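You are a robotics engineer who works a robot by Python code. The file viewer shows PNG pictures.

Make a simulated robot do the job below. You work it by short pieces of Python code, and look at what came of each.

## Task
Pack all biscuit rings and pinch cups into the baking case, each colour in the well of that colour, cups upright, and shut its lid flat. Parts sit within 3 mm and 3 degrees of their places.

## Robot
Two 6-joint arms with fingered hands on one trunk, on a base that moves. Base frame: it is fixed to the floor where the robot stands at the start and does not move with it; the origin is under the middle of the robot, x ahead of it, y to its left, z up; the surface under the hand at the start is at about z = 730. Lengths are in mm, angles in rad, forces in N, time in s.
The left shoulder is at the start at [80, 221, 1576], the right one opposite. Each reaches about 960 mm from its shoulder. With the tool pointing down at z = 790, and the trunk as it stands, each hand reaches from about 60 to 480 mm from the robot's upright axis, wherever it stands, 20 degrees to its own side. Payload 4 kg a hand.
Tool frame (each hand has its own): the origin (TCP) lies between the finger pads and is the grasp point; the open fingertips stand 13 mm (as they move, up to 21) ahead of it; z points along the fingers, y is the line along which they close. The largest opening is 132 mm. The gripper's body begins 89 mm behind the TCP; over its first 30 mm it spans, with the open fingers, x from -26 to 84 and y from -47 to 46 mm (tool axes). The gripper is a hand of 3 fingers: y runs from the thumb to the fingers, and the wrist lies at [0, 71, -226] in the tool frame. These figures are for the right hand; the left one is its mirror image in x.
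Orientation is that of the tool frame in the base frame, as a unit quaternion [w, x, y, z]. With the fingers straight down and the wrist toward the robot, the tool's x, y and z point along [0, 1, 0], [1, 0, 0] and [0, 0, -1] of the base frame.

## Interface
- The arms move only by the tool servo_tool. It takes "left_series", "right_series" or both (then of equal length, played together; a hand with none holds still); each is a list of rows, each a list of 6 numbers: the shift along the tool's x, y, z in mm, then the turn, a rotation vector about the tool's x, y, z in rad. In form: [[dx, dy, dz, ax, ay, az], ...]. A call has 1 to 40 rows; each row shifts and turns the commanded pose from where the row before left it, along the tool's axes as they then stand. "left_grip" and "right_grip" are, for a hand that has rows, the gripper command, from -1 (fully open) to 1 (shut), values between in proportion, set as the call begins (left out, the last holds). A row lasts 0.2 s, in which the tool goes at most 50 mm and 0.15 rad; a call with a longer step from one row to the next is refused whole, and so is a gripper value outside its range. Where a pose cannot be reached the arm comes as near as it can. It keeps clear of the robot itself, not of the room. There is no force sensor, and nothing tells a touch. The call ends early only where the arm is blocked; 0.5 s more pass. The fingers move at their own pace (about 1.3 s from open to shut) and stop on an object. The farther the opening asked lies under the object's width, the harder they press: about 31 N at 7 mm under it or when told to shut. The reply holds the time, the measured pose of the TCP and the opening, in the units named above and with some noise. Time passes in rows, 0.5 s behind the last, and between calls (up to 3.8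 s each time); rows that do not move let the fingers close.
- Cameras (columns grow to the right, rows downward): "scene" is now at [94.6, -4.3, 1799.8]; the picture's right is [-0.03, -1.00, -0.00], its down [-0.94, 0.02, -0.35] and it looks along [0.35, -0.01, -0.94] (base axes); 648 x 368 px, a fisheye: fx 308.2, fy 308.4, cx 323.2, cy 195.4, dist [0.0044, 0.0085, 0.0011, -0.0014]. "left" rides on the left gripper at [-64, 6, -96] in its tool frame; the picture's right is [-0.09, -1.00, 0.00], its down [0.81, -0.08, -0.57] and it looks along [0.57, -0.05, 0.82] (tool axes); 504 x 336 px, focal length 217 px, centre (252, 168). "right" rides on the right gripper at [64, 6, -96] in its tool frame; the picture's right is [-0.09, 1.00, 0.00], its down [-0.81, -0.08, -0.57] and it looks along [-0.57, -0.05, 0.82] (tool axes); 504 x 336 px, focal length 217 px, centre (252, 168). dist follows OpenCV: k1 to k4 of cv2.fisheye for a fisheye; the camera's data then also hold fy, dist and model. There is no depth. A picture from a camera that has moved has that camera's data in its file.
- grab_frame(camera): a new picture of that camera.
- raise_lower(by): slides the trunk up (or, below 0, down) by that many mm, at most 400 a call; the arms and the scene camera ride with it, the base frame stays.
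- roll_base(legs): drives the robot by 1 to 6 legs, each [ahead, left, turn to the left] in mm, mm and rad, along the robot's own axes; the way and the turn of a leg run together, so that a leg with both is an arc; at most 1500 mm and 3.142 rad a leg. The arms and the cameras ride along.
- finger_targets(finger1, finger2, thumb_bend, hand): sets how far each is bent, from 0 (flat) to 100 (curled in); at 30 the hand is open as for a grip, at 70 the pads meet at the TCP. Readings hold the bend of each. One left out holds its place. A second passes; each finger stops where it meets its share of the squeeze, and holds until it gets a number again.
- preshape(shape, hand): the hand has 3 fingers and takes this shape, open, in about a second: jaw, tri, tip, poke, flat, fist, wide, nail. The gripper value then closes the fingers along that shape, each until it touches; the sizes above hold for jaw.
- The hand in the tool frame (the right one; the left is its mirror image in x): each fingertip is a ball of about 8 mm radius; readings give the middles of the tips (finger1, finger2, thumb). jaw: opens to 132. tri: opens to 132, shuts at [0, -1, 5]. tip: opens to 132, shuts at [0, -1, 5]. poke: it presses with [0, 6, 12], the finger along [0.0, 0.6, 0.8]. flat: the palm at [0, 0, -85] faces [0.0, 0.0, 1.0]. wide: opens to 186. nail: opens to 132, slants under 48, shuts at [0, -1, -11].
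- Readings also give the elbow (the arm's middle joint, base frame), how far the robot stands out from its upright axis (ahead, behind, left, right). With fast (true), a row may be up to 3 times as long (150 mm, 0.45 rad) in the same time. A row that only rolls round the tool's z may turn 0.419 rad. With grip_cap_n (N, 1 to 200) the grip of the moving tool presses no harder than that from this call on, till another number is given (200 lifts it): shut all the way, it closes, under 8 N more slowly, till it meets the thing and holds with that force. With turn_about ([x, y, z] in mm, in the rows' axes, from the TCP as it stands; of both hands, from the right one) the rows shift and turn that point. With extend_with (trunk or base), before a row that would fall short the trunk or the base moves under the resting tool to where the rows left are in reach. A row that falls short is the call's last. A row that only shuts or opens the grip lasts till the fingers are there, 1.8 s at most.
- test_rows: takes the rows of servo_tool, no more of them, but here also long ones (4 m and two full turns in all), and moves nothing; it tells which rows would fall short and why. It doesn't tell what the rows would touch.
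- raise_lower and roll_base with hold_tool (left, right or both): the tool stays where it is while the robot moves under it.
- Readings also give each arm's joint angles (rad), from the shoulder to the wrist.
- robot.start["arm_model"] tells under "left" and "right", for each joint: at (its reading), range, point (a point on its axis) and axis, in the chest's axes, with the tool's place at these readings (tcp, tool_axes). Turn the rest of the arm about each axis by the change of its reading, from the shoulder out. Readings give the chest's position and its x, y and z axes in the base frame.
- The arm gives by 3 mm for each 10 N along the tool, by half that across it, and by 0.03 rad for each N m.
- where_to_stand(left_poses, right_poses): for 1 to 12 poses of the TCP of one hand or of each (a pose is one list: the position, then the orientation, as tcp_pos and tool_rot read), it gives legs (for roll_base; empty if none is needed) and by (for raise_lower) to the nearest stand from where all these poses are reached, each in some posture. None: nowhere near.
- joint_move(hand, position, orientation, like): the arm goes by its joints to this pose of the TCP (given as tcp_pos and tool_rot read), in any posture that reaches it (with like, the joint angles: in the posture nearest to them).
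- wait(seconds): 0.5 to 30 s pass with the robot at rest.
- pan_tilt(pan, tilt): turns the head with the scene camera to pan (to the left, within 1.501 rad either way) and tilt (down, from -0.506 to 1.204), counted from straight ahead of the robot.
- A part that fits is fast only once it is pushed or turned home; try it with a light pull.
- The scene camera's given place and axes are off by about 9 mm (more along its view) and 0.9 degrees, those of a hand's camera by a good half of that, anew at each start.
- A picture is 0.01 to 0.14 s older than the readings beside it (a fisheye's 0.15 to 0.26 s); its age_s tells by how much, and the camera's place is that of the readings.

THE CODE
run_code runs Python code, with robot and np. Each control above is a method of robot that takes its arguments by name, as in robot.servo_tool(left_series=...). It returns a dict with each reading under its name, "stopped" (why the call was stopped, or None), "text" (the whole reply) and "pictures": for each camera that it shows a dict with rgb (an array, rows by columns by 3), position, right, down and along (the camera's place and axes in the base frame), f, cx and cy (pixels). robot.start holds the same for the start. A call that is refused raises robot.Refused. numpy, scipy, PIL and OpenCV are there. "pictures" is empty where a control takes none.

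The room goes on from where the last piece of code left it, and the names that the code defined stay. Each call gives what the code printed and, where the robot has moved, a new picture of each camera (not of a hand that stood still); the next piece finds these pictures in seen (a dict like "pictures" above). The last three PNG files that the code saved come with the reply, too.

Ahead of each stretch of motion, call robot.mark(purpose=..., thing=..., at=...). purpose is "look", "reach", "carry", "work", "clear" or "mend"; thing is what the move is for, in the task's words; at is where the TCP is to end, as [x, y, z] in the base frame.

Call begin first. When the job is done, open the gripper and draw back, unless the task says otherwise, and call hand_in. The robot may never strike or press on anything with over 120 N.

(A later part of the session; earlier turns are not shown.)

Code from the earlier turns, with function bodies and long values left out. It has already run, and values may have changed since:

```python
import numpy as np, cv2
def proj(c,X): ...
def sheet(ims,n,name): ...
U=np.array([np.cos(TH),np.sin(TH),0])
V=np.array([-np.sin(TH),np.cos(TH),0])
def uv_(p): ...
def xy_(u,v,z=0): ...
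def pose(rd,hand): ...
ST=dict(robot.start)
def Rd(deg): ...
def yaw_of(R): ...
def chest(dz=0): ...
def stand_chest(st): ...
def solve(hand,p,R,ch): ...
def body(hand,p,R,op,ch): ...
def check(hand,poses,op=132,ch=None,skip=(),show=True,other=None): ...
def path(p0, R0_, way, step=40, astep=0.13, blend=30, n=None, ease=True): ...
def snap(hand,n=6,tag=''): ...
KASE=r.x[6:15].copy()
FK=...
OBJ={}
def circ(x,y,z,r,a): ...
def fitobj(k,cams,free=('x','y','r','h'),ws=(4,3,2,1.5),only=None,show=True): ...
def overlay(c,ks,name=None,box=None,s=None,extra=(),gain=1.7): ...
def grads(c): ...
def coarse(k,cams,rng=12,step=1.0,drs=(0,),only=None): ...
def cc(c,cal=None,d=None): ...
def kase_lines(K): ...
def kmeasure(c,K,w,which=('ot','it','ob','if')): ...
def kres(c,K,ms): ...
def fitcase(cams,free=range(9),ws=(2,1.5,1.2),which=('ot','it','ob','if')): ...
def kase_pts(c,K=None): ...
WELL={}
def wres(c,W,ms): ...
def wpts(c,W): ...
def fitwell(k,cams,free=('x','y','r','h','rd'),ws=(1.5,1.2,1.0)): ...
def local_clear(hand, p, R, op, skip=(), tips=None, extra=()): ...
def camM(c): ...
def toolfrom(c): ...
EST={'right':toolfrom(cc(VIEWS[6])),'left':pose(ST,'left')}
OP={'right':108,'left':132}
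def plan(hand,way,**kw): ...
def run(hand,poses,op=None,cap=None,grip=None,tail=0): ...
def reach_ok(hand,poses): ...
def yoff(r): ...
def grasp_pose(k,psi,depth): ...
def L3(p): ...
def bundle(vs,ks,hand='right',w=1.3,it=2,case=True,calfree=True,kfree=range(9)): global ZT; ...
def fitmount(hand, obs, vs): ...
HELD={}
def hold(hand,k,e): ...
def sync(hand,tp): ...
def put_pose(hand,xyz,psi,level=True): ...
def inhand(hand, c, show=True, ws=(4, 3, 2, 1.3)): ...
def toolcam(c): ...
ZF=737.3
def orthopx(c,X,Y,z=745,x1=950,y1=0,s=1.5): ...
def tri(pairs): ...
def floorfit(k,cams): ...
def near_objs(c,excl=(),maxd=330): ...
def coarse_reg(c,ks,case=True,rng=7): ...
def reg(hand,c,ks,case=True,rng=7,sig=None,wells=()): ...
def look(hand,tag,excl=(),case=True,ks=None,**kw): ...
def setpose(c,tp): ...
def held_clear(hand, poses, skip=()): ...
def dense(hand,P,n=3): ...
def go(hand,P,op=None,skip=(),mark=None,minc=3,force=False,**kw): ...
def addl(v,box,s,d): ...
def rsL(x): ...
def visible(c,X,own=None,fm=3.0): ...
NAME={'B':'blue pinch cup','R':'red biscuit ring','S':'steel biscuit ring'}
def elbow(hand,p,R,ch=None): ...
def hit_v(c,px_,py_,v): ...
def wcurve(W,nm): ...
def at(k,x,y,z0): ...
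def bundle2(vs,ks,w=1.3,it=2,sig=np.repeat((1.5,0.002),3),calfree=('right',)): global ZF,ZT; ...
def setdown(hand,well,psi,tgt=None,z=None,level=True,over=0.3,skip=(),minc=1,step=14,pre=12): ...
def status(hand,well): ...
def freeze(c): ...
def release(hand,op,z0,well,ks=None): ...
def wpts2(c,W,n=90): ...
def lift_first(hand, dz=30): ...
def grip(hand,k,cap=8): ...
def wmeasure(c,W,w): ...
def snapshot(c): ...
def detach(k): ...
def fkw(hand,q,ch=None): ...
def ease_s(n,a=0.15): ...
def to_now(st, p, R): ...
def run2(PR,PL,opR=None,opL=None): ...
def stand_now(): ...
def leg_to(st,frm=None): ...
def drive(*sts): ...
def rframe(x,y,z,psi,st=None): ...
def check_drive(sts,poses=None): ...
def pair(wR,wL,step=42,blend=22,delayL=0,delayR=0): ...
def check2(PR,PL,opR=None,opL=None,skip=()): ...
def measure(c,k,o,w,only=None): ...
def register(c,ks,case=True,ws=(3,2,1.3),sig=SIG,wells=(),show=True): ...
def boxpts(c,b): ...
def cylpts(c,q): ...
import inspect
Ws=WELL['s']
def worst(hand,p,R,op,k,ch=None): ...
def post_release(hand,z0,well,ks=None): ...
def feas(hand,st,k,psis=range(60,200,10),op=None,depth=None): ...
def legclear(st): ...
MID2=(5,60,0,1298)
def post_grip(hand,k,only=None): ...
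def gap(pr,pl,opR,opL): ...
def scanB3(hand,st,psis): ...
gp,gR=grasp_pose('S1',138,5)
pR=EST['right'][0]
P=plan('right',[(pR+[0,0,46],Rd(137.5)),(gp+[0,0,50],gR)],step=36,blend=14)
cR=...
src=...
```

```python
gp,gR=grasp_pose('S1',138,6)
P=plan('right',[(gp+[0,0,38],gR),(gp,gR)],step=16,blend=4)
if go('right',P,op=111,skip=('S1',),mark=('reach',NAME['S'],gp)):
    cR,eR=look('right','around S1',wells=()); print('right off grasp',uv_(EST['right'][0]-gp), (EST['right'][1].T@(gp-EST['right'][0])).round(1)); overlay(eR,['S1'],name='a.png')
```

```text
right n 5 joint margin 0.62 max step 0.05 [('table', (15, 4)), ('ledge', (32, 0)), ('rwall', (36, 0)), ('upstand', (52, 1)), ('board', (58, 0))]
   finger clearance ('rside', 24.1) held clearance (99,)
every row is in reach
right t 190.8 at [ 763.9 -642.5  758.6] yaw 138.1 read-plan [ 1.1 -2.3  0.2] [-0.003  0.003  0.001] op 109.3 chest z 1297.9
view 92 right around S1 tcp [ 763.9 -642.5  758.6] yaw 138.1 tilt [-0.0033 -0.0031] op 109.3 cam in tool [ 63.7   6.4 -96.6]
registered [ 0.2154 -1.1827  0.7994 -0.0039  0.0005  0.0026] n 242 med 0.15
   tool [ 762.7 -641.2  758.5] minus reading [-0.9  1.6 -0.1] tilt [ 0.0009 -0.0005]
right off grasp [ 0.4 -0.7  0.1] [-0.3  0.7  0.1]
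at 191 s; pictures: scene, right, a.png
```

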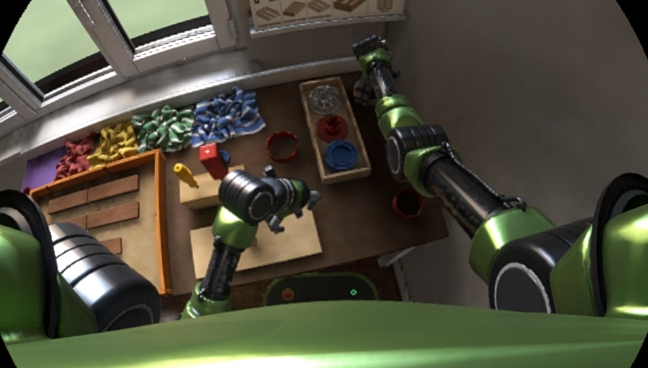

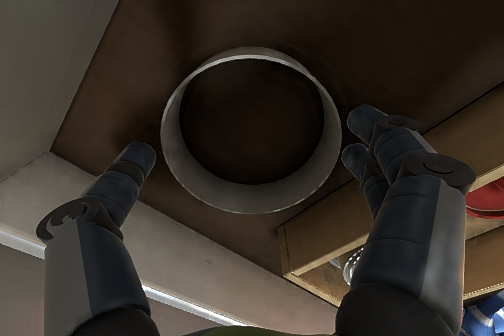

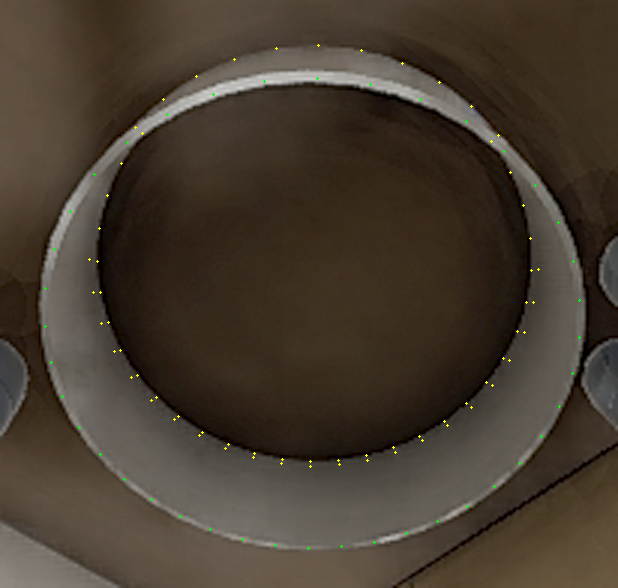

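```python
run('right',[],grip=1.0,cap=9,tail=1); cR,eR=post_grip('right','S1')
fp,fR=put_pose('right',[Ws['x'],Ws['y'],ZF+37],137); pR=EST['right'][0]
P=plan('right',[(pR+[0,0,64],Rd(138)),(fp+[0,0,21],fR),(fp,fR)],step=30,blend=11)
if go('right',P,mark=('carry',NAME['S'],fp-[0,0,37]),minc=2):
    cR,eR=look('right','S1 over S2',wells=tuple('brs')); a=inhand('right',cR); status('right','s')
    sheet([a,overlay(eR,['S1','S2'])],2,'a.png')
```

```text
right t 192.2 at [ 763.9 -642.4  758.5] yaw 138.1 read-plan [ 0.9 -1.5  0. ] [-0.003  0.004  0.001] op 92.7 chest z 1297.9
   tips [[11.9, 54.6, 4.8], [-11.0, 53.7, 4.8], [-0.8, -55.0, 4.1]] op 92.7
view 93 right S1 gripped tcp [ 763.9 -642.4  758.5] yaw 138.1 tilt [-0.0033 -0.0031] op 92.7 cam in tool [ 63.9   6.4 -96.6]
S1 xy 576.8 -813.1 uv [ 763.1 -641.4] d 98.1 h 29.8 z0 729.6 t 1.6 n 185 med 0.16
held S1 bottom in tool [-0.1 -0.5 28.9] axis [-0.001 -0.001 -1.   ]
right n 11 joint margin 0.61 max step 0.09 [('table', (22, 0)), ('ledge', (26, 3)), ('rwall', (36, 0)), ('board', (49, 3)), ('upstand', (55, 0))]
   finger clearance ('lside', 17.9) held clearance (4.5, 'far', 32)
every row is in reach
right t 194.9 at [ 755.7 -487.9  804.2] yaw 137.0 read-plan [ 1.  -0.8  1.1] [-0.    -0.003  0.   ] op 92.1 chest z 1298.0
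view 94 right S1 over S2 tcp [ 755.7 -487.9  804.2] yaw 137.0 tilt [ 0.0044 -0.0008] op 92.1 cam in tool [ 64.9   6.1 -95.1]
registered [ 1.1101  1.6516 -0.0583  0.0025 -0.0014 -0.0009] n 859 med 0.22
   tool [ 754.  -486.4  804.4] minus reading [-1.3  1.9  0.2] tilt [ 0.0015 -0.0037]
registered [ 1.2907  0.5629  0.2077 -0.0049 -0.0011 -0.0064] n 167 med 0.15
in hand S1 bottom [ 0.1 -0.6 28.6] axis [-0.006 -0.007 -1.   ]
    S1 off well (u,v,z) [-0.6  0.6 38.6] axis [0.008 0.001 1.   ]
at 195 s; pictures: scene, right, a.png
```

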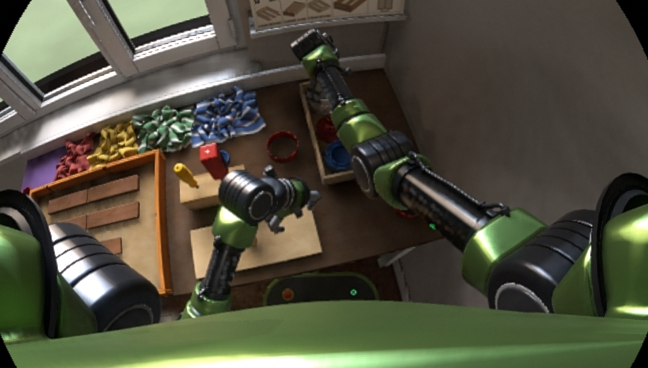

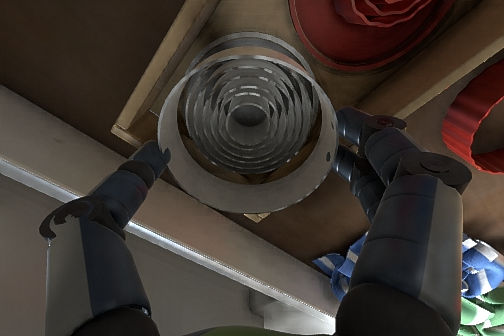

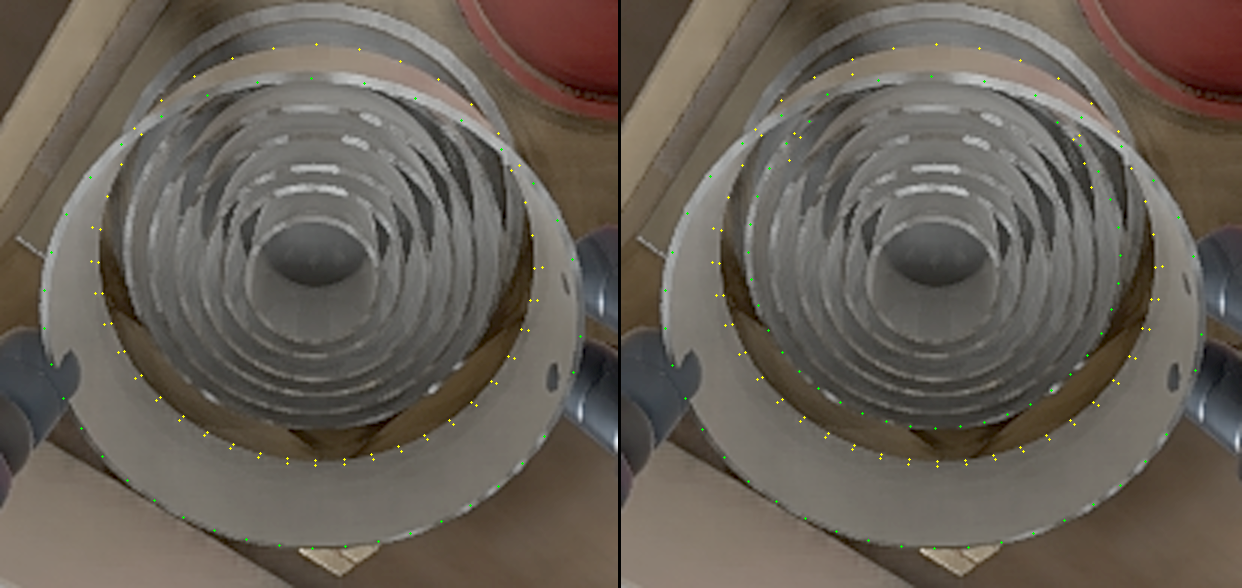

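```python
HELD['right']['ax']=np.array([-0.004,-0.004,-1.]); HELD['right']['b']=np.array([0.0,-0.55,28.7]); sync('right',EST['right'])
inner=('S5','S7','S3','S4','S6','S2')
if setdown('right','s',137,z=ZF+9,skip=inner,pre=6,over=0):
    cR,eR=look('right','S1 low',wells=tuple('brs'),excl=('S5','S7','S3','S4')); a=inhand('right',cR); status('right','s'); print(ST['right_fingertips'])
    overlay(eR,['S1','S2'],name='a.png',extra=[(proj(eR,circ(Ws['x'],Ws['y'],ZF+6,r_,np.linspace(0,6.28,50))),(255,0,255)) for r_ in (Ws['r'],Ws['r']-2.6)],box=(140,20,360,230),s=5)
```

```text
right n 4 joint margin 0.78 max step 0.03 [('table', (32, 3)), ('ledge', (40, 0)), ('upstand', (64, 1)), ('board', (67, 0)), ('other', (96, 3))]
   finger clearance ('lside', 3.8) held clearance (4.5, 'far', 11)
every row is in reach
right t 196.1 at [ 757.6 -489.1  775.2] yaw 137.0 read-plan [ 2.6 -2.7  0.3] [-0.     0.003  0.   ] op 92.1 chest z 1298.0
view 95 right S1 low tcp [ 757.6 -489.1  775.2] yaw 137.0 tilt [ 0.0025 -0.0014] op 92.1 cam in tool [ 65.8   7.4 -96. ]
registered [ 0.4572  0.7371  1.323  -0.0009 -0.0021 -0.0017] n 529 med 0.24
   tool [ 755.  -487.6  774.9] minus reading [-2.1  2.2 -0.3] tilt [ 0.0028 -0.0018]
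registered [ 1.2866  0.2691  1.4109 -0.0036 -0.0067 -0.0106] n 171 med 0.35
in hand S1 bottom [ 0.  -0.5 28.6] axis [-0.003 -0.012 -1.   ]
    S1 off well (u,v,z) [ 0.5 -0.4  9.1] axis [ 0.006 -0.007  1.   ]
[[11.9, 54.6, 4.8], [-11.0, 53.7, 4.8], [-0.8, -55.0, 4.1]]
at 196 s; pictures: scene, right, a.png
```

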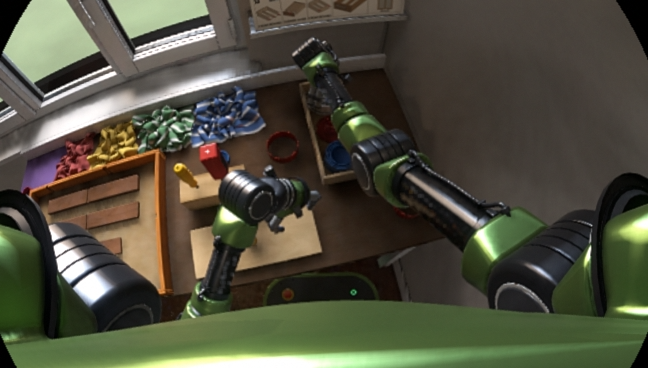

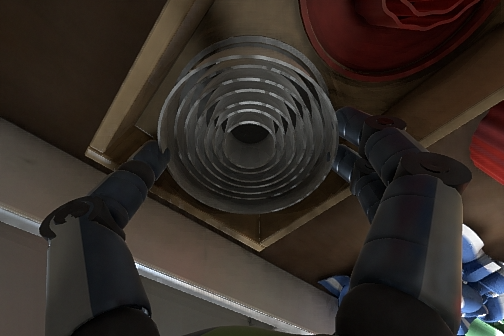

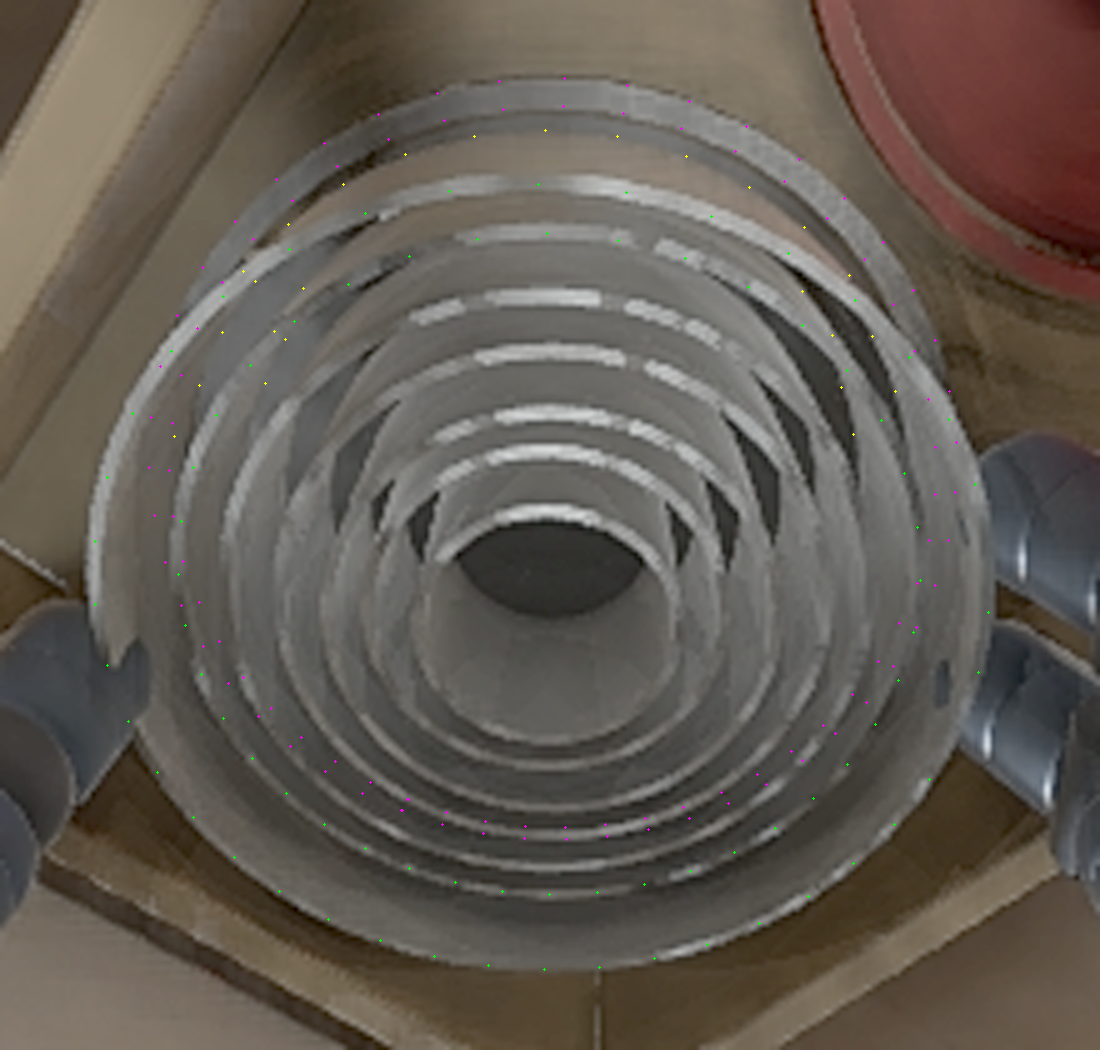

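```python
HELD['right']['ax']=np.array([-0.003,-0.005,-1.]); HELD['right']['b']=np.array([0.0,-0.55,28.7]); sync('right',EST['right'])
if setdown('right','s',137,skip=inner,pre=3,over=0.5,step=6):
    cR,eR=look('right','S1 down',wells=tuple('brs'),excl=('S5','S7','S3','S4')); status('right','s'); print(ST['right_fingertips'])
    overlay(eR,['S1','S2'],name='a.png',extra=[(proj(eR,circ(Ws['x'],Ws['y'],ZF+6,r_,np.linspace(0,6.28,50))),(255,0,255)) for r_ in (Ws['r'],Ws['r']-2.6)],box=(140,20,360,230),s=5)
    print(local_clear('right',*EST['right'],99,inner+('S1',)))
```

```text
right n 3 joint margin 0.74 max step 0.01 [('table', (22, 2)), ('ledge', (50, 0)), ('upstand', (64, 0)), ('board', (77, 0)), ('other', (96, 2))]
   finger clearance ('lside', 1.8) held clearance (4.0, 'far', 0)
every row is in reach
right t 196.9 at [ 754.2 -486.5  766.8] yaw 137.0 read-plan [-0.   0.7  1.4] [0.002 0.001 0.   ] op 92.1 chest z 1298.0
view 96 right S1 down tcp [ 754.2 -486.5  766.8] yaw 137.0 tilt [ 0.0044 -0.0008] op 92.1 cam in tool [ 64.2   4.6 -96. ]
registered [ 0.2    -0.3194  0.627   0.0018 -0.0006  0.002 ] n 555 med 0.23
   tool [ 754.  -486.9  766.3] minus reading [-0.3 -0.3 -0.5] tilt [ 0.0037 -0.0028]
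    S1 off well (u,v,z) [-0.5  0.3  0.4] axis [0.001 0.    1.   ]
[[11.9, 54.6, 4.8], [-11.0, 53.7, 4.8], [-0.8, -55.0, 4.1]]
[('lside', 0.7), ('far', 3.8), ('rside', 10.9)]
at 197 s; pictures: scene, right, a.png
```

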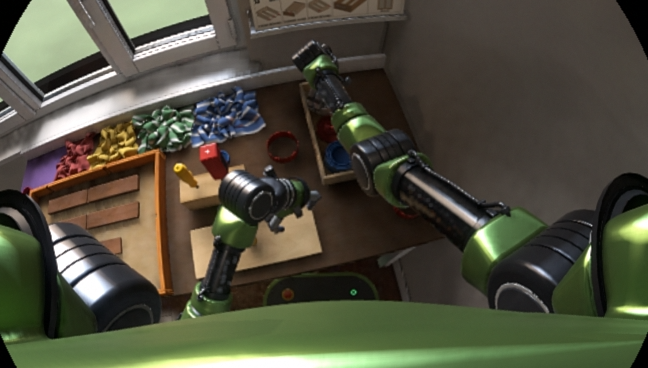

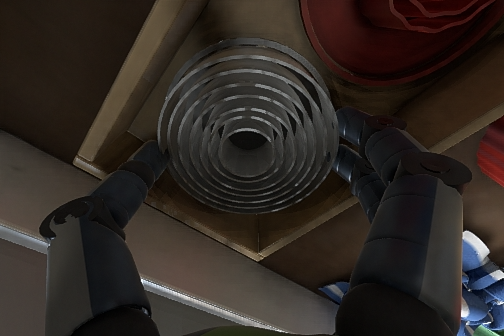

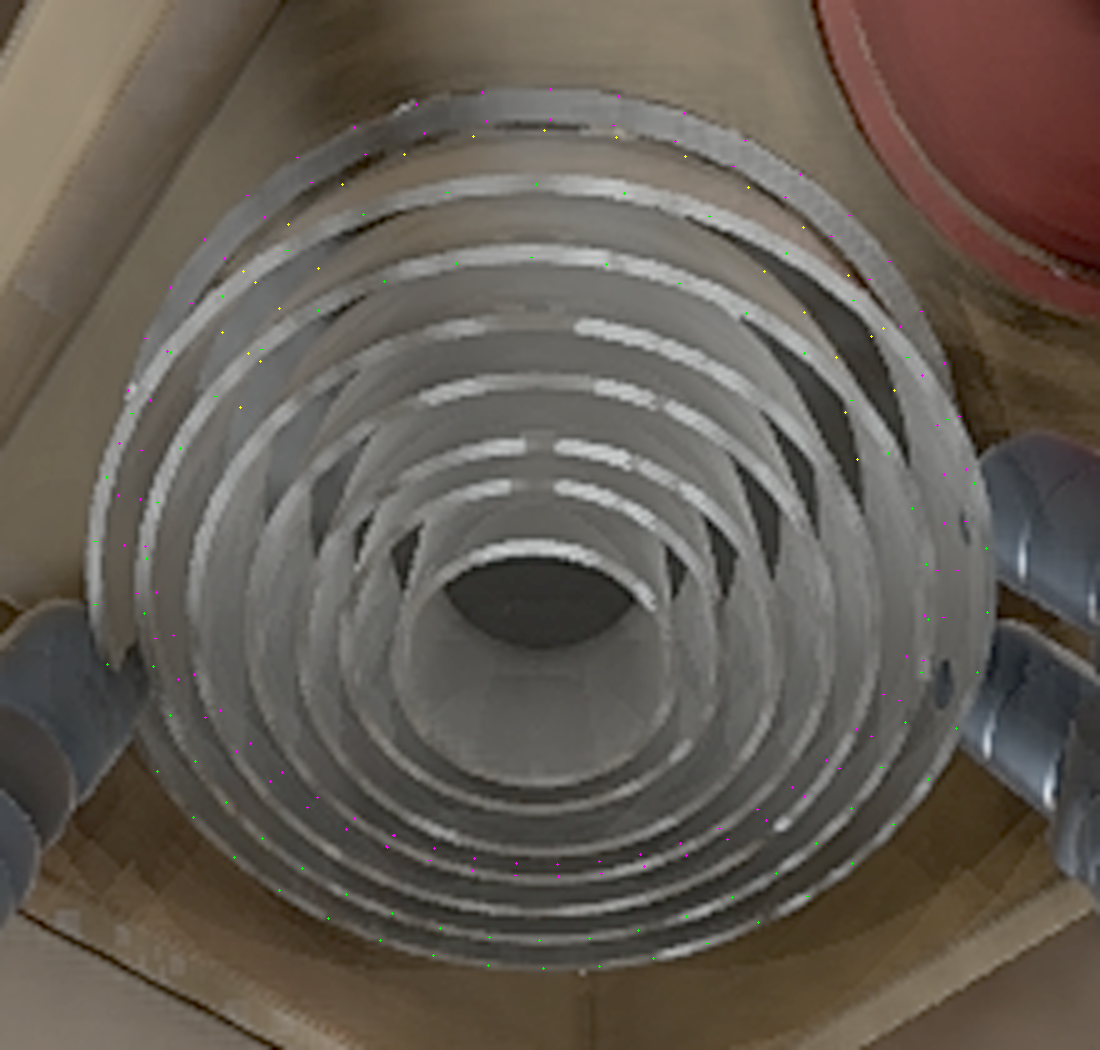

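```python
cR,eR=release('right',101,ZF,'s')
overlay(eR,['S1','S2'],name='a.png',box=(110,20,400,260),s=4)
print(local_clear('right',*EST['right'],100,inner,tips=ST['right_fingertips']))
for st in ((20,520,20),(20,500,24),(25,480,26),(20,460,30),(30,480,22),(25,520,16),(30,500,18)):
    st=st+(1298,); print(st,'leg',legclear(st),'rR5',[(p,float(m)) for p,m in feas('right',st,'R5',range(110,175,10))],'lR7',[(p,float(m)) for p,m in feas('left',st,'R7',range(135,180,10))])
```

```text
right t 197.9 at [ 755.4 -487.4  764.8] yaw 137.0 read-plan [ 1.2 -0.9 -1.5] [ 0.002 -0.001  0.   ] op 100.9 chest z 1297.9
view 97 right S1 released tcp [ 755.4 -487.4  764.8] yaw 137.0 tilt [ 0.0044 -0.0008] op 100.9 cam in tool [ 64.1   6.3 -96.3]
registered [-0.089  -0.2421  0.6323  0.0029 -0.0008 -0.0003] n 948 med 0.25
   tool [ 753.9 -486.7  764.5] minus reading [-1.2  1.  -0.3] tilt [ 0.0007 -0.0023]
S1 xy 607.5 -661.6 uv [ 754.6 -487.1] d 98.1 h 29.8 z0 737.2 t 1.6 n 109 med 0.16
   >> S1 off well (u,v) [-0.3  0.5] tips [[12.8, 59.1, 5.3], [-12.3, 58.5, 5.3], [0.8, -59.2, 4.0]]
[('lside', -0.2), ('S1', 1.4), ('far', 3.3)]
(20, 520, 20, 1298) leg 59 rR5 [(130, 0.26), (140, 0.47), (150, 0.55), (160, 0.63), (170, 0.7)] lR7 [(135, 0.54), (145, 0.42), (155, 0.24)]
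(20, 500, 24, 1298) leg 73 rR5 [(130, 0.37), (140, 0.44), (150, 0.53), (160, 0.61), (170, 0.68)] lR7 [(135, 0.55), (145, 0.46), (155, 0.29), (165, 0.1)]
(25, 480, 26, 1298) leg 80 rR5 [(130, 0.31), (140, 0.43), (150, 0.51), (160, 0.59), (170, 0.67)] lR7 [(135, 0.53), (145, 0.5), (155, 0.33), (165, 0.14)]
(20, 460, 30, 1298) leg 101 rR5 [(130, 0.24), (140, 0.43), (150, 0.51), (160, 0.59), (170, 0.67)] lR7 [(135, 0.54), (145, 0.55), (155, 0.37), (165, 0.19)]
(30, 480, 22, 1298) leg 68 rR5 [(140, 0.29), (150, 0.54), (160, 0.62), (170, 0.7)] lR7 [(135, 0.51), (145, 0.49), (155, 0.32), (165, 0.14)]
(25, 520, 16, 1298) leg 47 rR5 [(140, 0.24), (150, 0.53), (160, 0.66), (170, 0.73)] lR7 [(135, 0.52), (145, 0.41), (155, 0.24)]
(30, 500, 18, 1298) leg 52 rR5 [(150, 0.51), (160, 0.64), (170, 0.72)] lR7 [(135, 0.51), (145, 0.45), (155, 0.28), (165, 0.1)]
at 198 s; pictures: scene, right, a.png
```

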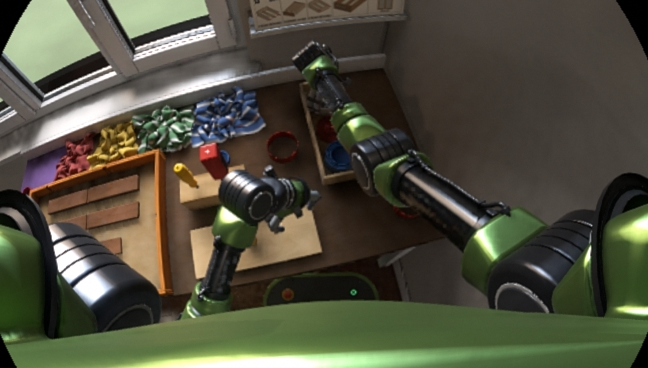

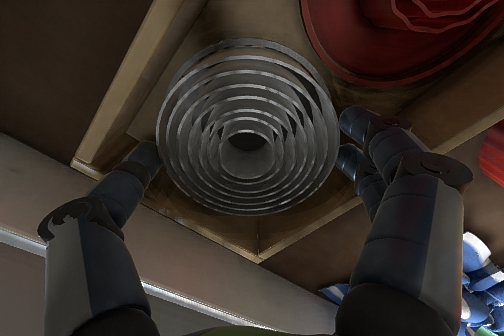

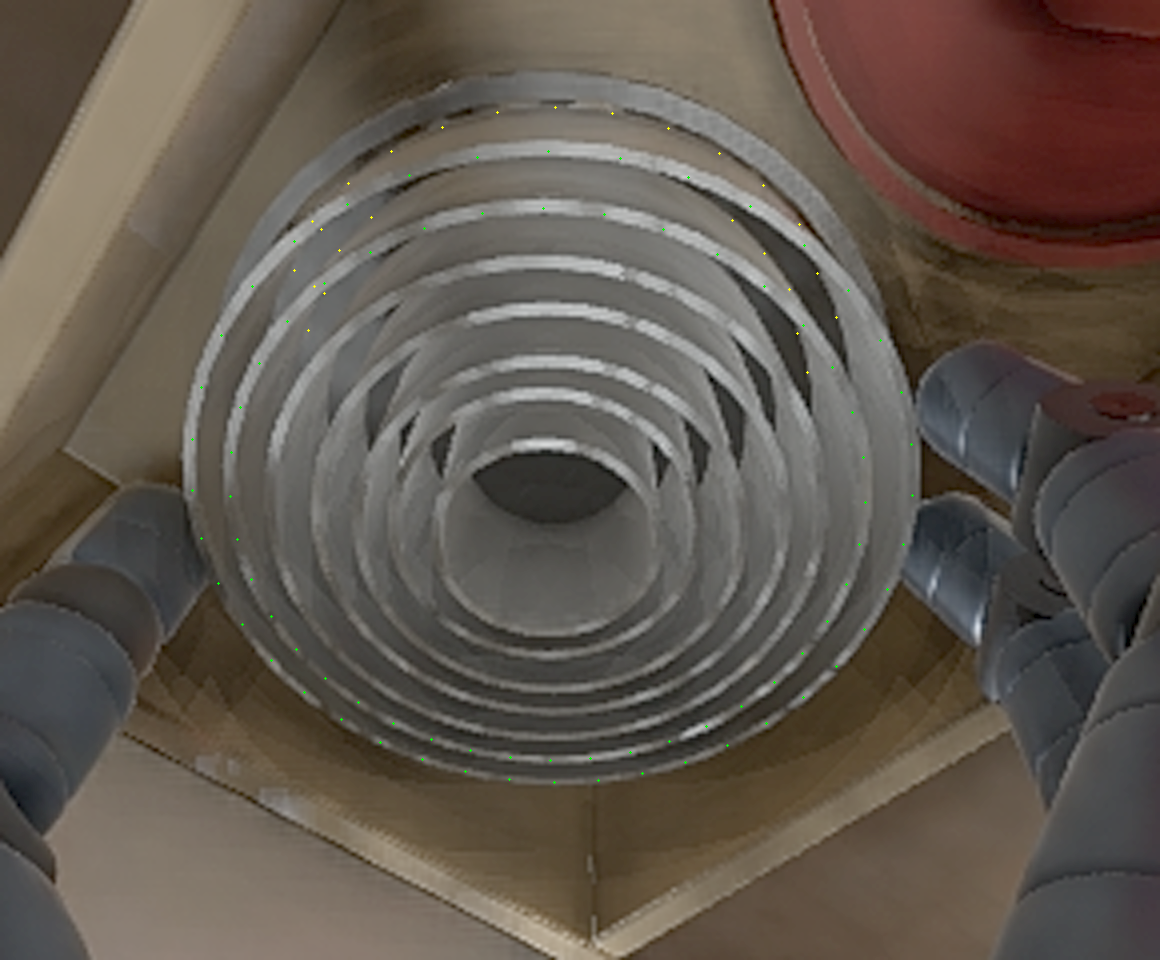

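```python
ST3=(22,485,25,1298); OBJ['R5']['good']=False
RT=rframe(690,-165,912,134); print(uv_(RT[0]),yaw_of(RT[1]),solve('right',*RT,chest())[1])
EST['left']=pose(ST,'left')
check_drive([MID2,ST3],{'right':RT,'left':EST['left']})
def at_stand(st,p,R):
    o0,C0=stand_chest(stand_now()); o1,C1=stand_chest(st); return o1+C1@C0.T@(p-o0),C1@C0.T@R
RT3=at_stand(ST3,*RT); print(uv_(RT3[0]),yaw_of(RT3[1]))
ch=stand_chest(ST3)
for ps in (140,148,155):
    g=grasp_pose('R7',ps,7); print(ps,local_clear('left',*g,84,('R7',)),[gap(RT3,(g[0]+[0,0,z],g[1]),76,84) for z in (0,60)])
for ps in (130,140,150):
    g=grasp_pose('R5',ps,8); print(ps,local_clear('right',*g,74,('R5','S6')),[gap((g[0]+[0,0,z],g[1]),rframe(312,50,850,118,ST3),74,70) for z in (0,60)])
ch=chest()
```

```text
[ 700.8 -620.1  912. ] 122.40000000000002 0.4072930788620568
drive right [('redtool', 49), ('ledge', 68), ('yeltool', 82), ('rwall', 84)]
drive left [('trayR', 36), ('trayN', 36), ('redtool', 36), ('trayL', 38)]
base u max 57
[717.1 627.1 912.1] 159.00000000000003
140 [('trayL', 13.9), ('trayin', 15.8), ('trayF', 77.4)] [(90, np.float64(0.4), np.float64(0.66)), (77, np.float64(0.4), np.float64(0.59))]
148 [('trayL', 20.4), ('trayin', 21.7), ('R5', 73.8)] [(90, np.float64(0.4), np.float64(0.52)), (76, np.float64(0.4), np.float64(0.45))]
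155 [('trayL', 26.6), ('trayin', 27.4), ('R5', 69.2)] [(90, np.float64(0.4), np.float64(0.38)), (76, np.float64(0.4), np.float64(0.32))]
130 [('trayF', 30.5), ('trayL', 33.9), ('trayin', 35.9)] [(272, -9, np.float64(0.12)), (106, np.float64(0.4), np.float64(0.12))]
140 [('trayF', 38.1), ('trayL', 41.7), ('trayin', 43.6)] [(106, np.float64(0.51), np.float64(0.12)), (99, np.float64(0.47), np.float64(0.12))]
150 [('trayF', 45.4), ('trayL', 49.3), ('trayin', 50.9)] [(98, np.float64(0.66), np.float64(0.12)), (94, np.float64(0.55), np.float64(0.12))]
at 198 s; pictures: none, as the robot has not moved
```

```python
pR,RR=EST['right']; up=pR+0.5*U-0.6*V
P=plan('right',[(up+[0,0,30],RR)],n=2,ease=False)
P=[(pR*0.5+up*0.5+[0,0,9],RR),(up+[0,0,28],RR)]+path(up+[0,0,28],RR,[(up+[0,0,52]-U*3,RR),RT],step=38,blend=14,ease=False)
P=P[:-1]+[((P[-2][0]*0.25+P[-1][0]*0.75),P[-1][1]),P[-1]]
print([uv_(p) for p,_ in P])
if go('right',P,skip=inner+('S1',),mark=('clear',NAME['S'],RT[0]),minc=-0.5):
    cR,eR=look('right','right travel3',wells=tuple('brs')); 
    check_drive([MID2,ST3]); overlay(eR,['S1','S2','R3'],name='a.png',box=(0,0,504,336),s=2)
```

```text
[array([ 754.2, -487. ,  773.5]), array([ 754.4, -487.3,  792.5]), array([ 748.8, -494.4,  821. ]), array([ 739.3, -519.2,  839.4]), array([ 729.7, -544.4,  857.6]), array([ 720.1, -569.6,  875.7]), array([ 710.4, -594.8,  893.9]), array([ 703.2, -613.8,  907.5]), array([ 700.8, -620.1,  912. ])]
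right n 9 joint margin 0.41 max step 0.13 [('table', (30, 0)), ('ledge', (39, 2)), ('board', (62, 2)), ('upstand', (63, 1)), ('rwall', (63, 8))]
   finger clearance ('lside', 0.6) held clearance (99,)
every row is in reach
right t 200.9 at [ 701.8 -622.   911.6] yaw 122.3 read-plan [ 0.5 -2.1 -0.4] [ 0.    -0.002 -0.001] op 100.9 chest z 1297.9
view 98 right right travel3 tcp [ 701.8 -622.   911.6] yaw 122.3 tilt [0.002  0.0003] op 100.9 cam in tool [ 63.9   6.6 -95.6]
registered [ 0.7281 -0.0707 -1.0817  0.0006 -0.0014 -0.0008] n 865 med 0.12
   tool [ 699.8 -620.3  912.3] minus reading [-1.6  2.2  0.7] tilt [0.0007 0.0003]
drive right [('redtool', 50), ('ledge', 69), ('yeltool', 82), ('rwall', 83)]
drive left [('trayR', 36), ('trayN', 36), ('redtool', 36), ('trayL', 38)]
base u max 57
at 201 s; pictures: scene, right, a.png
```

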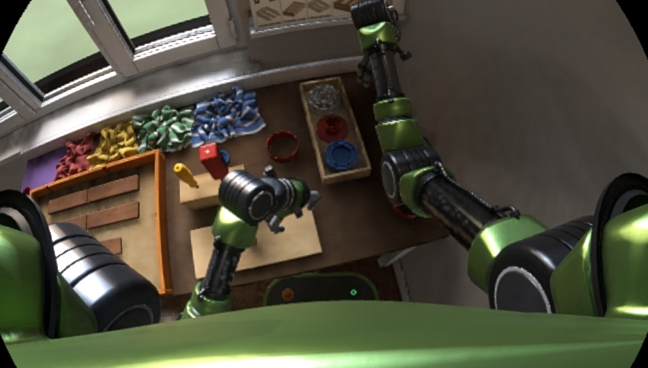

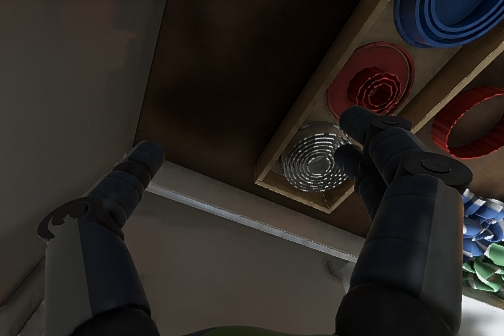

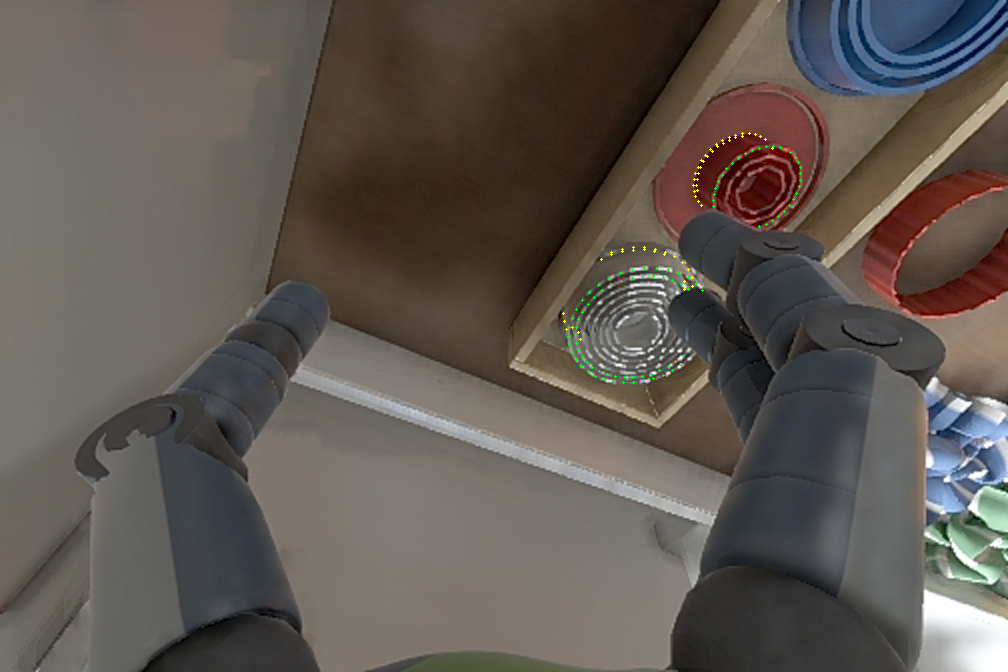

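```python
robot.mark(purpose='reach',thing=NAME['R'],at=L3(grasp_pose('R7',146,7)[0]))
r=drive(MID2,ST3); print(r['stopped'],legclear(stand_now()))
cR=snap('right',tag='right far station 3'); cL=snap('left',tag='left far station 3')
sheet([overlay(cc(cR),['R5','R7'],box=(0,0,504,336),s=1),overlay(cc(cL),['R5','R7'],box=(0,0,504,336),s=1)],2,'a.png')
gpL,gRL=grasp_pose('R7',146,7)
PL=plan('left',[(xy_(480,712,835),Rd(146)),(gpL+[0,0,58],gRL)],step=42,blend=22)
check('left',PL,86,other=[body('right',*EST['right'],OP['right'],chest())[0]])
```

```text
legs [[-91.36 373.03   0.2 ]
 [109.45 414.53   0.44]] -> stand (np.float64(20.9), np.float64(488.9), 24.8, 1298.3) t 205.7
right [720.7 624.6 910.9] yaw 158.8
left [277.8 670.9 834.2] yaw 144.6
None 78
view 99 right right far station 3 tcp [720.7 624.6 910.9] yaw 158.8 tilt [-0.0018  0.0036] op 100.9 cam in tool [ 64.7   7.3 -96.1]
view 100 left left far station 3 tcp [277.8 670.9 834.2] yaw 144.6 tilt [ 0.0014 -0.0038] op 69.3 cam in tool [-64.6   4.3 -96.9]
left n 10 joint margin 0.16 max step 0.13 [('trayL', (34, 9)), ('trayN', (49, 0)), ('trayin', (55, 9)), ('other', (71, 9)), ('table', (73, 9))]
at 206 s; pictures: scene, right, left, a.png
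```

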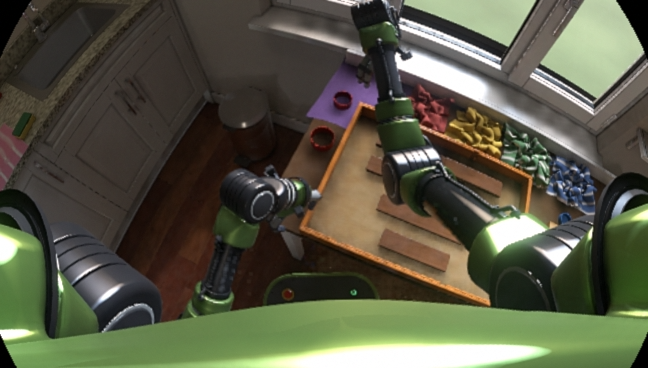

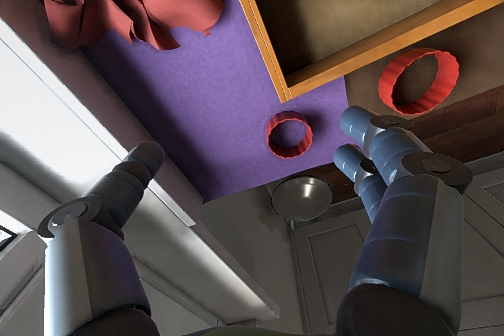

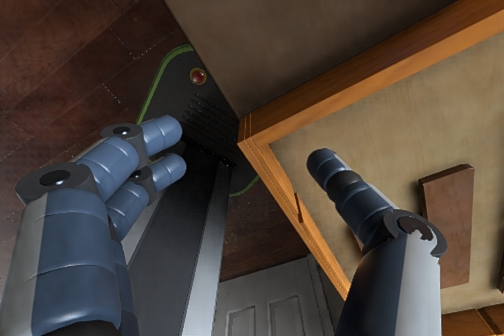

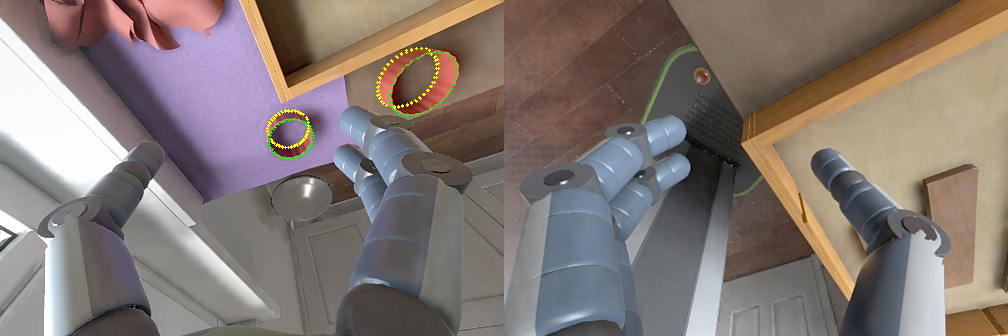

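```python
if go('left',PL,op=86,mark=('reach',NAME['R'],gpL)):
    cL=snap('left',tag='over R7'); eL=reg('left',cL,['R7'],case=False,rng=6); overlay(eL,['R7','R5'],name='a.png')
```

```text
left n 10 joint margin 0.16 max step 0.13 [('trayL', (34, 9)), ('trayN', (49, 0)), ('trayin', (55, 9)), ('other', (71, 9)), ('table', (73, 9))]
   finger clearance ('trayL', 34.0) held clearance (99,)
every row is in reach
left t 208.2 at [548.2 715.2 814.9] yaw 146.1 read-plan [ 0.6  0.4 -0.7] [-0.001  0.002  0.001] op 85.8 chest z 1296.8
view 101 left over R7 tcp [548.2 715.2 814.9] yaw 146.1 tilt [-0.0019 -0.0007] op 85.8 cam in tool [-62.2   6.5 -96.1]
registered [ 1.6714 -1.9185  0.1302  0.0003  0.0001 -0.    ] n 177 med 0.08
   tool [548.6 716.2 813.1] minus reading [ 0.6  0.8 -1.8] tilt [ 0.0004 -0.0031]
at 208 s; pictures: scene, left, a.png
```

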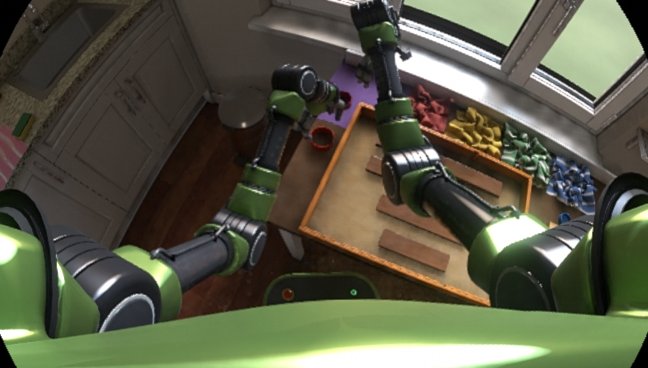

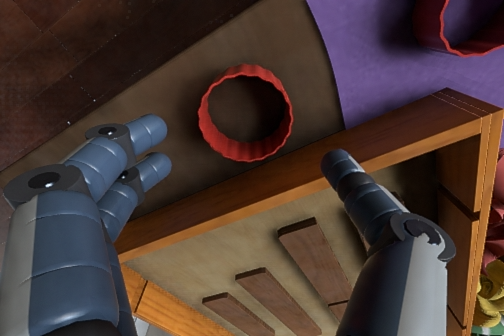

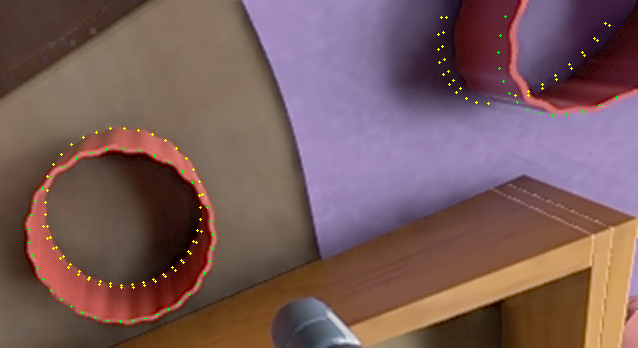

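```python
gpL,gRL=grasp_pose('R7',146,8)
P=plan('left',[(gpL+[0,0,40],gRL),(gpL,gRL)],step=18,blend=4)
if go('left',P,skip=('R7',),mark=('reach',NAME['R'],gpL)):
    cL=snap('left',tag='around R7'); eL=reg('left',cL,['R7'],case=False,rng=4); off=EST['left'][1].T@(gpL-EST['left'][0]); print('off',off.round(1))
    if np.abs(off[:2]).max()<2 and abs(off[2])<2.5:
        run('left',[],grip=1.0,cap=9,tail=1); cL,eL=post_grip('left','R7')
    overlay(eL,['R7'],name='a.png')
```

```text
left n 5 joint margin 0.50 max step 0.04 [('table', (14, 4)), ('trayL', (18, 4)), ('trayin', (20, 4)), ('other', (73, 0)), ('trayF', (74, 4))]
   finger clearance ('trayL', 18.4) held clearance (99,)
every row is in reach
left t 209.7 at [546.4 712.2 759.2] yaw 146.1 read-plan [-1.9 -2.   2.6] [-0.003  0.003  0.001] op 85.8 chest z 1296.8
view 102 left around R7 tcp [546.4 712.2 759.2] yaw 146.1 tilt [-0.003  -0.0033] op 85.8 cam in tool [-64.    4.7 -95.4]
registered [ 0.7147 -1.2273  1.0631 -0.0001 -0.0004 -0.0004] n 215 med 0.11
   tool [547.8 713.4 756.3] minus reading [ 1.6  0.7 -2.9] tilt [-0.0008 -0.0039]
off [-1.   0.8 -0.3]
left t 211.5 at [546.3 712.2 759.1] yaw 146.1 read-plan [-1.7 -0.7  2.8] [0.001 0.002 0.002] op 63.7 chest z 1296.9
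   tips [[-12.1, 41.1, 5.4], [12.0, 40.2, 5.9], [0.2, -39.6, 3.1]] op 63.7
view 103 left R7 gripped tcp [546.3 712.2 759.1] yaw 146.1 tilt [-0.003  -0.0033] op 63.7 cam in tool [-64.    4.7 -95.5]
R7 xy 710.3 553.2 uv [548.  714.4] d 70.3 h 30.0 z0 729.9 t 1.6 n 202 med 0.11
held R7 bottom in tool [-1.   0.5 26.3] axis [ 0.003 -0.002 -1.   ]
at 212 s; pictures: scene, left, a.png
```

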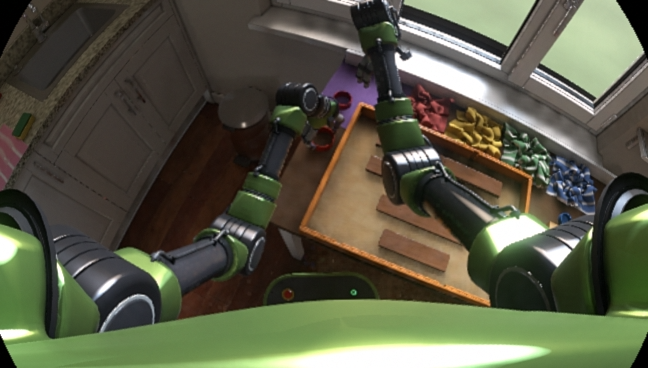

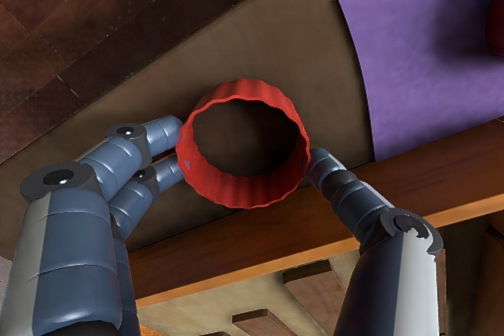

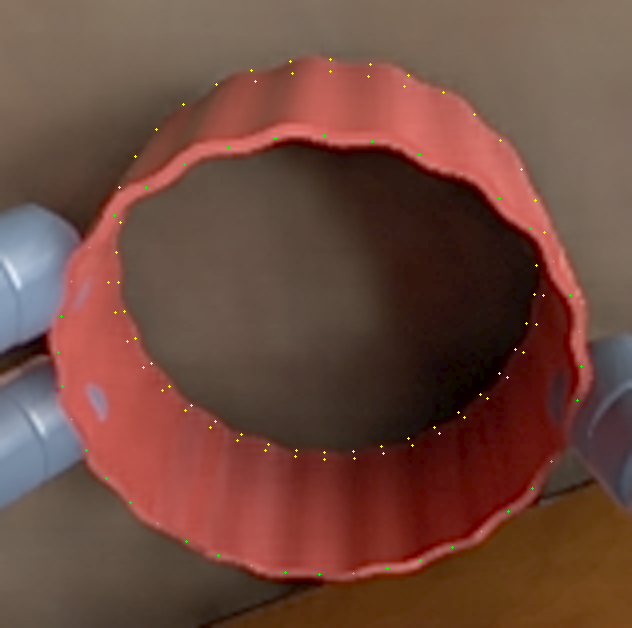

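```python
OBJ['R5']['x'],OBJ['R5']['y']=xy_(705.5,713)[:2]
LTb=rframe(310,45,848,108); pL=EST['left'][0]; gpR,gRR=grasp_pose('R5',147,8)
wL=[(pL+[0,0,82],Rd(146)),LTb]; wR=[(xy_(708,700,850),Rd(150)),(gpR+[0,0,56],gRR)]
PR,PL=pair(wR,wL,delayR=5,step=38)
if check2(PR,PL,opR=75):
    robot.mark(purpose='reach',thing=NAME['R'],at=L3(gpR))
    run2(PR,PL,opR=75)
    cR=snap('right',tag='over R5'); eR=cc(cR); coarse('R5',[eR],6,0.5,only=('top',)); fitobj('R5',[eR],free=('x','y','z0'),ws=(2.5,1.8,1.3),only=('top',))
    cL=snap('left',tag='R7 lifted'); b=inhand('left',cL)
    sheet([overlay(eR,['R5']),b],2,'a.png')
```

```text
right n 13 joint margin 0.41 max step 0.09 [('trayF', (56, 12)), ('trayL', (59, 12)), ('table', (70, 12)), ('other', (72, 2)), ('trayin', (76, 12))]
   finger clearance ('R5', 48.3) held (99,)
left n 13 joint margin 0.14 max step 0.11 [('table', (20, 0)), ('trayL', (21, 0)), ('trayin', (24, 0)), ('trayN', (54, 11)), ('other', (72, 2))]
   finger clearance ('trayL', 20.3) held (22.2, 'trayin', 0)
every row is in reach
right t 214.7 at [704.2 713.  815.1] yaw 147.3 read-plan [-1.6  0.7  1.9] [-0.005 -0.004  0.005] op 75.5 chest z 1297.6
left t 214.7 at [283.5 660.2 850.1] yaw 132.6 read-plan [0.1 0.2 2.1] [ 0.003  0.005 -0.003] op 63.6 chest z 1297.6
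view 104 right over R5 tcp [704.2 713.  815.1] yaw 147.3 tilt [ 0.004  -0.0049] op 75.5 cam in tool [ 63.2   7.1 -93.2]
R5 xy 861.9 512.1 uv [705.  712.8] d 59.3 h 30.0 z0 729.0 t 1.6 n 95 med 0.10
view 105 left R7 lifted tcp [283.5 660.2 850.1] yaw 132.6 tilt [-0.0049  0.0029] op 63.6 cam in tool [-64.6   5.5 -95.4]
registered [-0.5027  0.8966  0.6885  0.0078 -0.0024  0.0006] n 197 med 0.12
in hand R7 bottom [-1.2 -0.3 25.8] axis [-0.005  0.004 -1.   ]
at 215 s; pictures: scene, right, left, a.png
```

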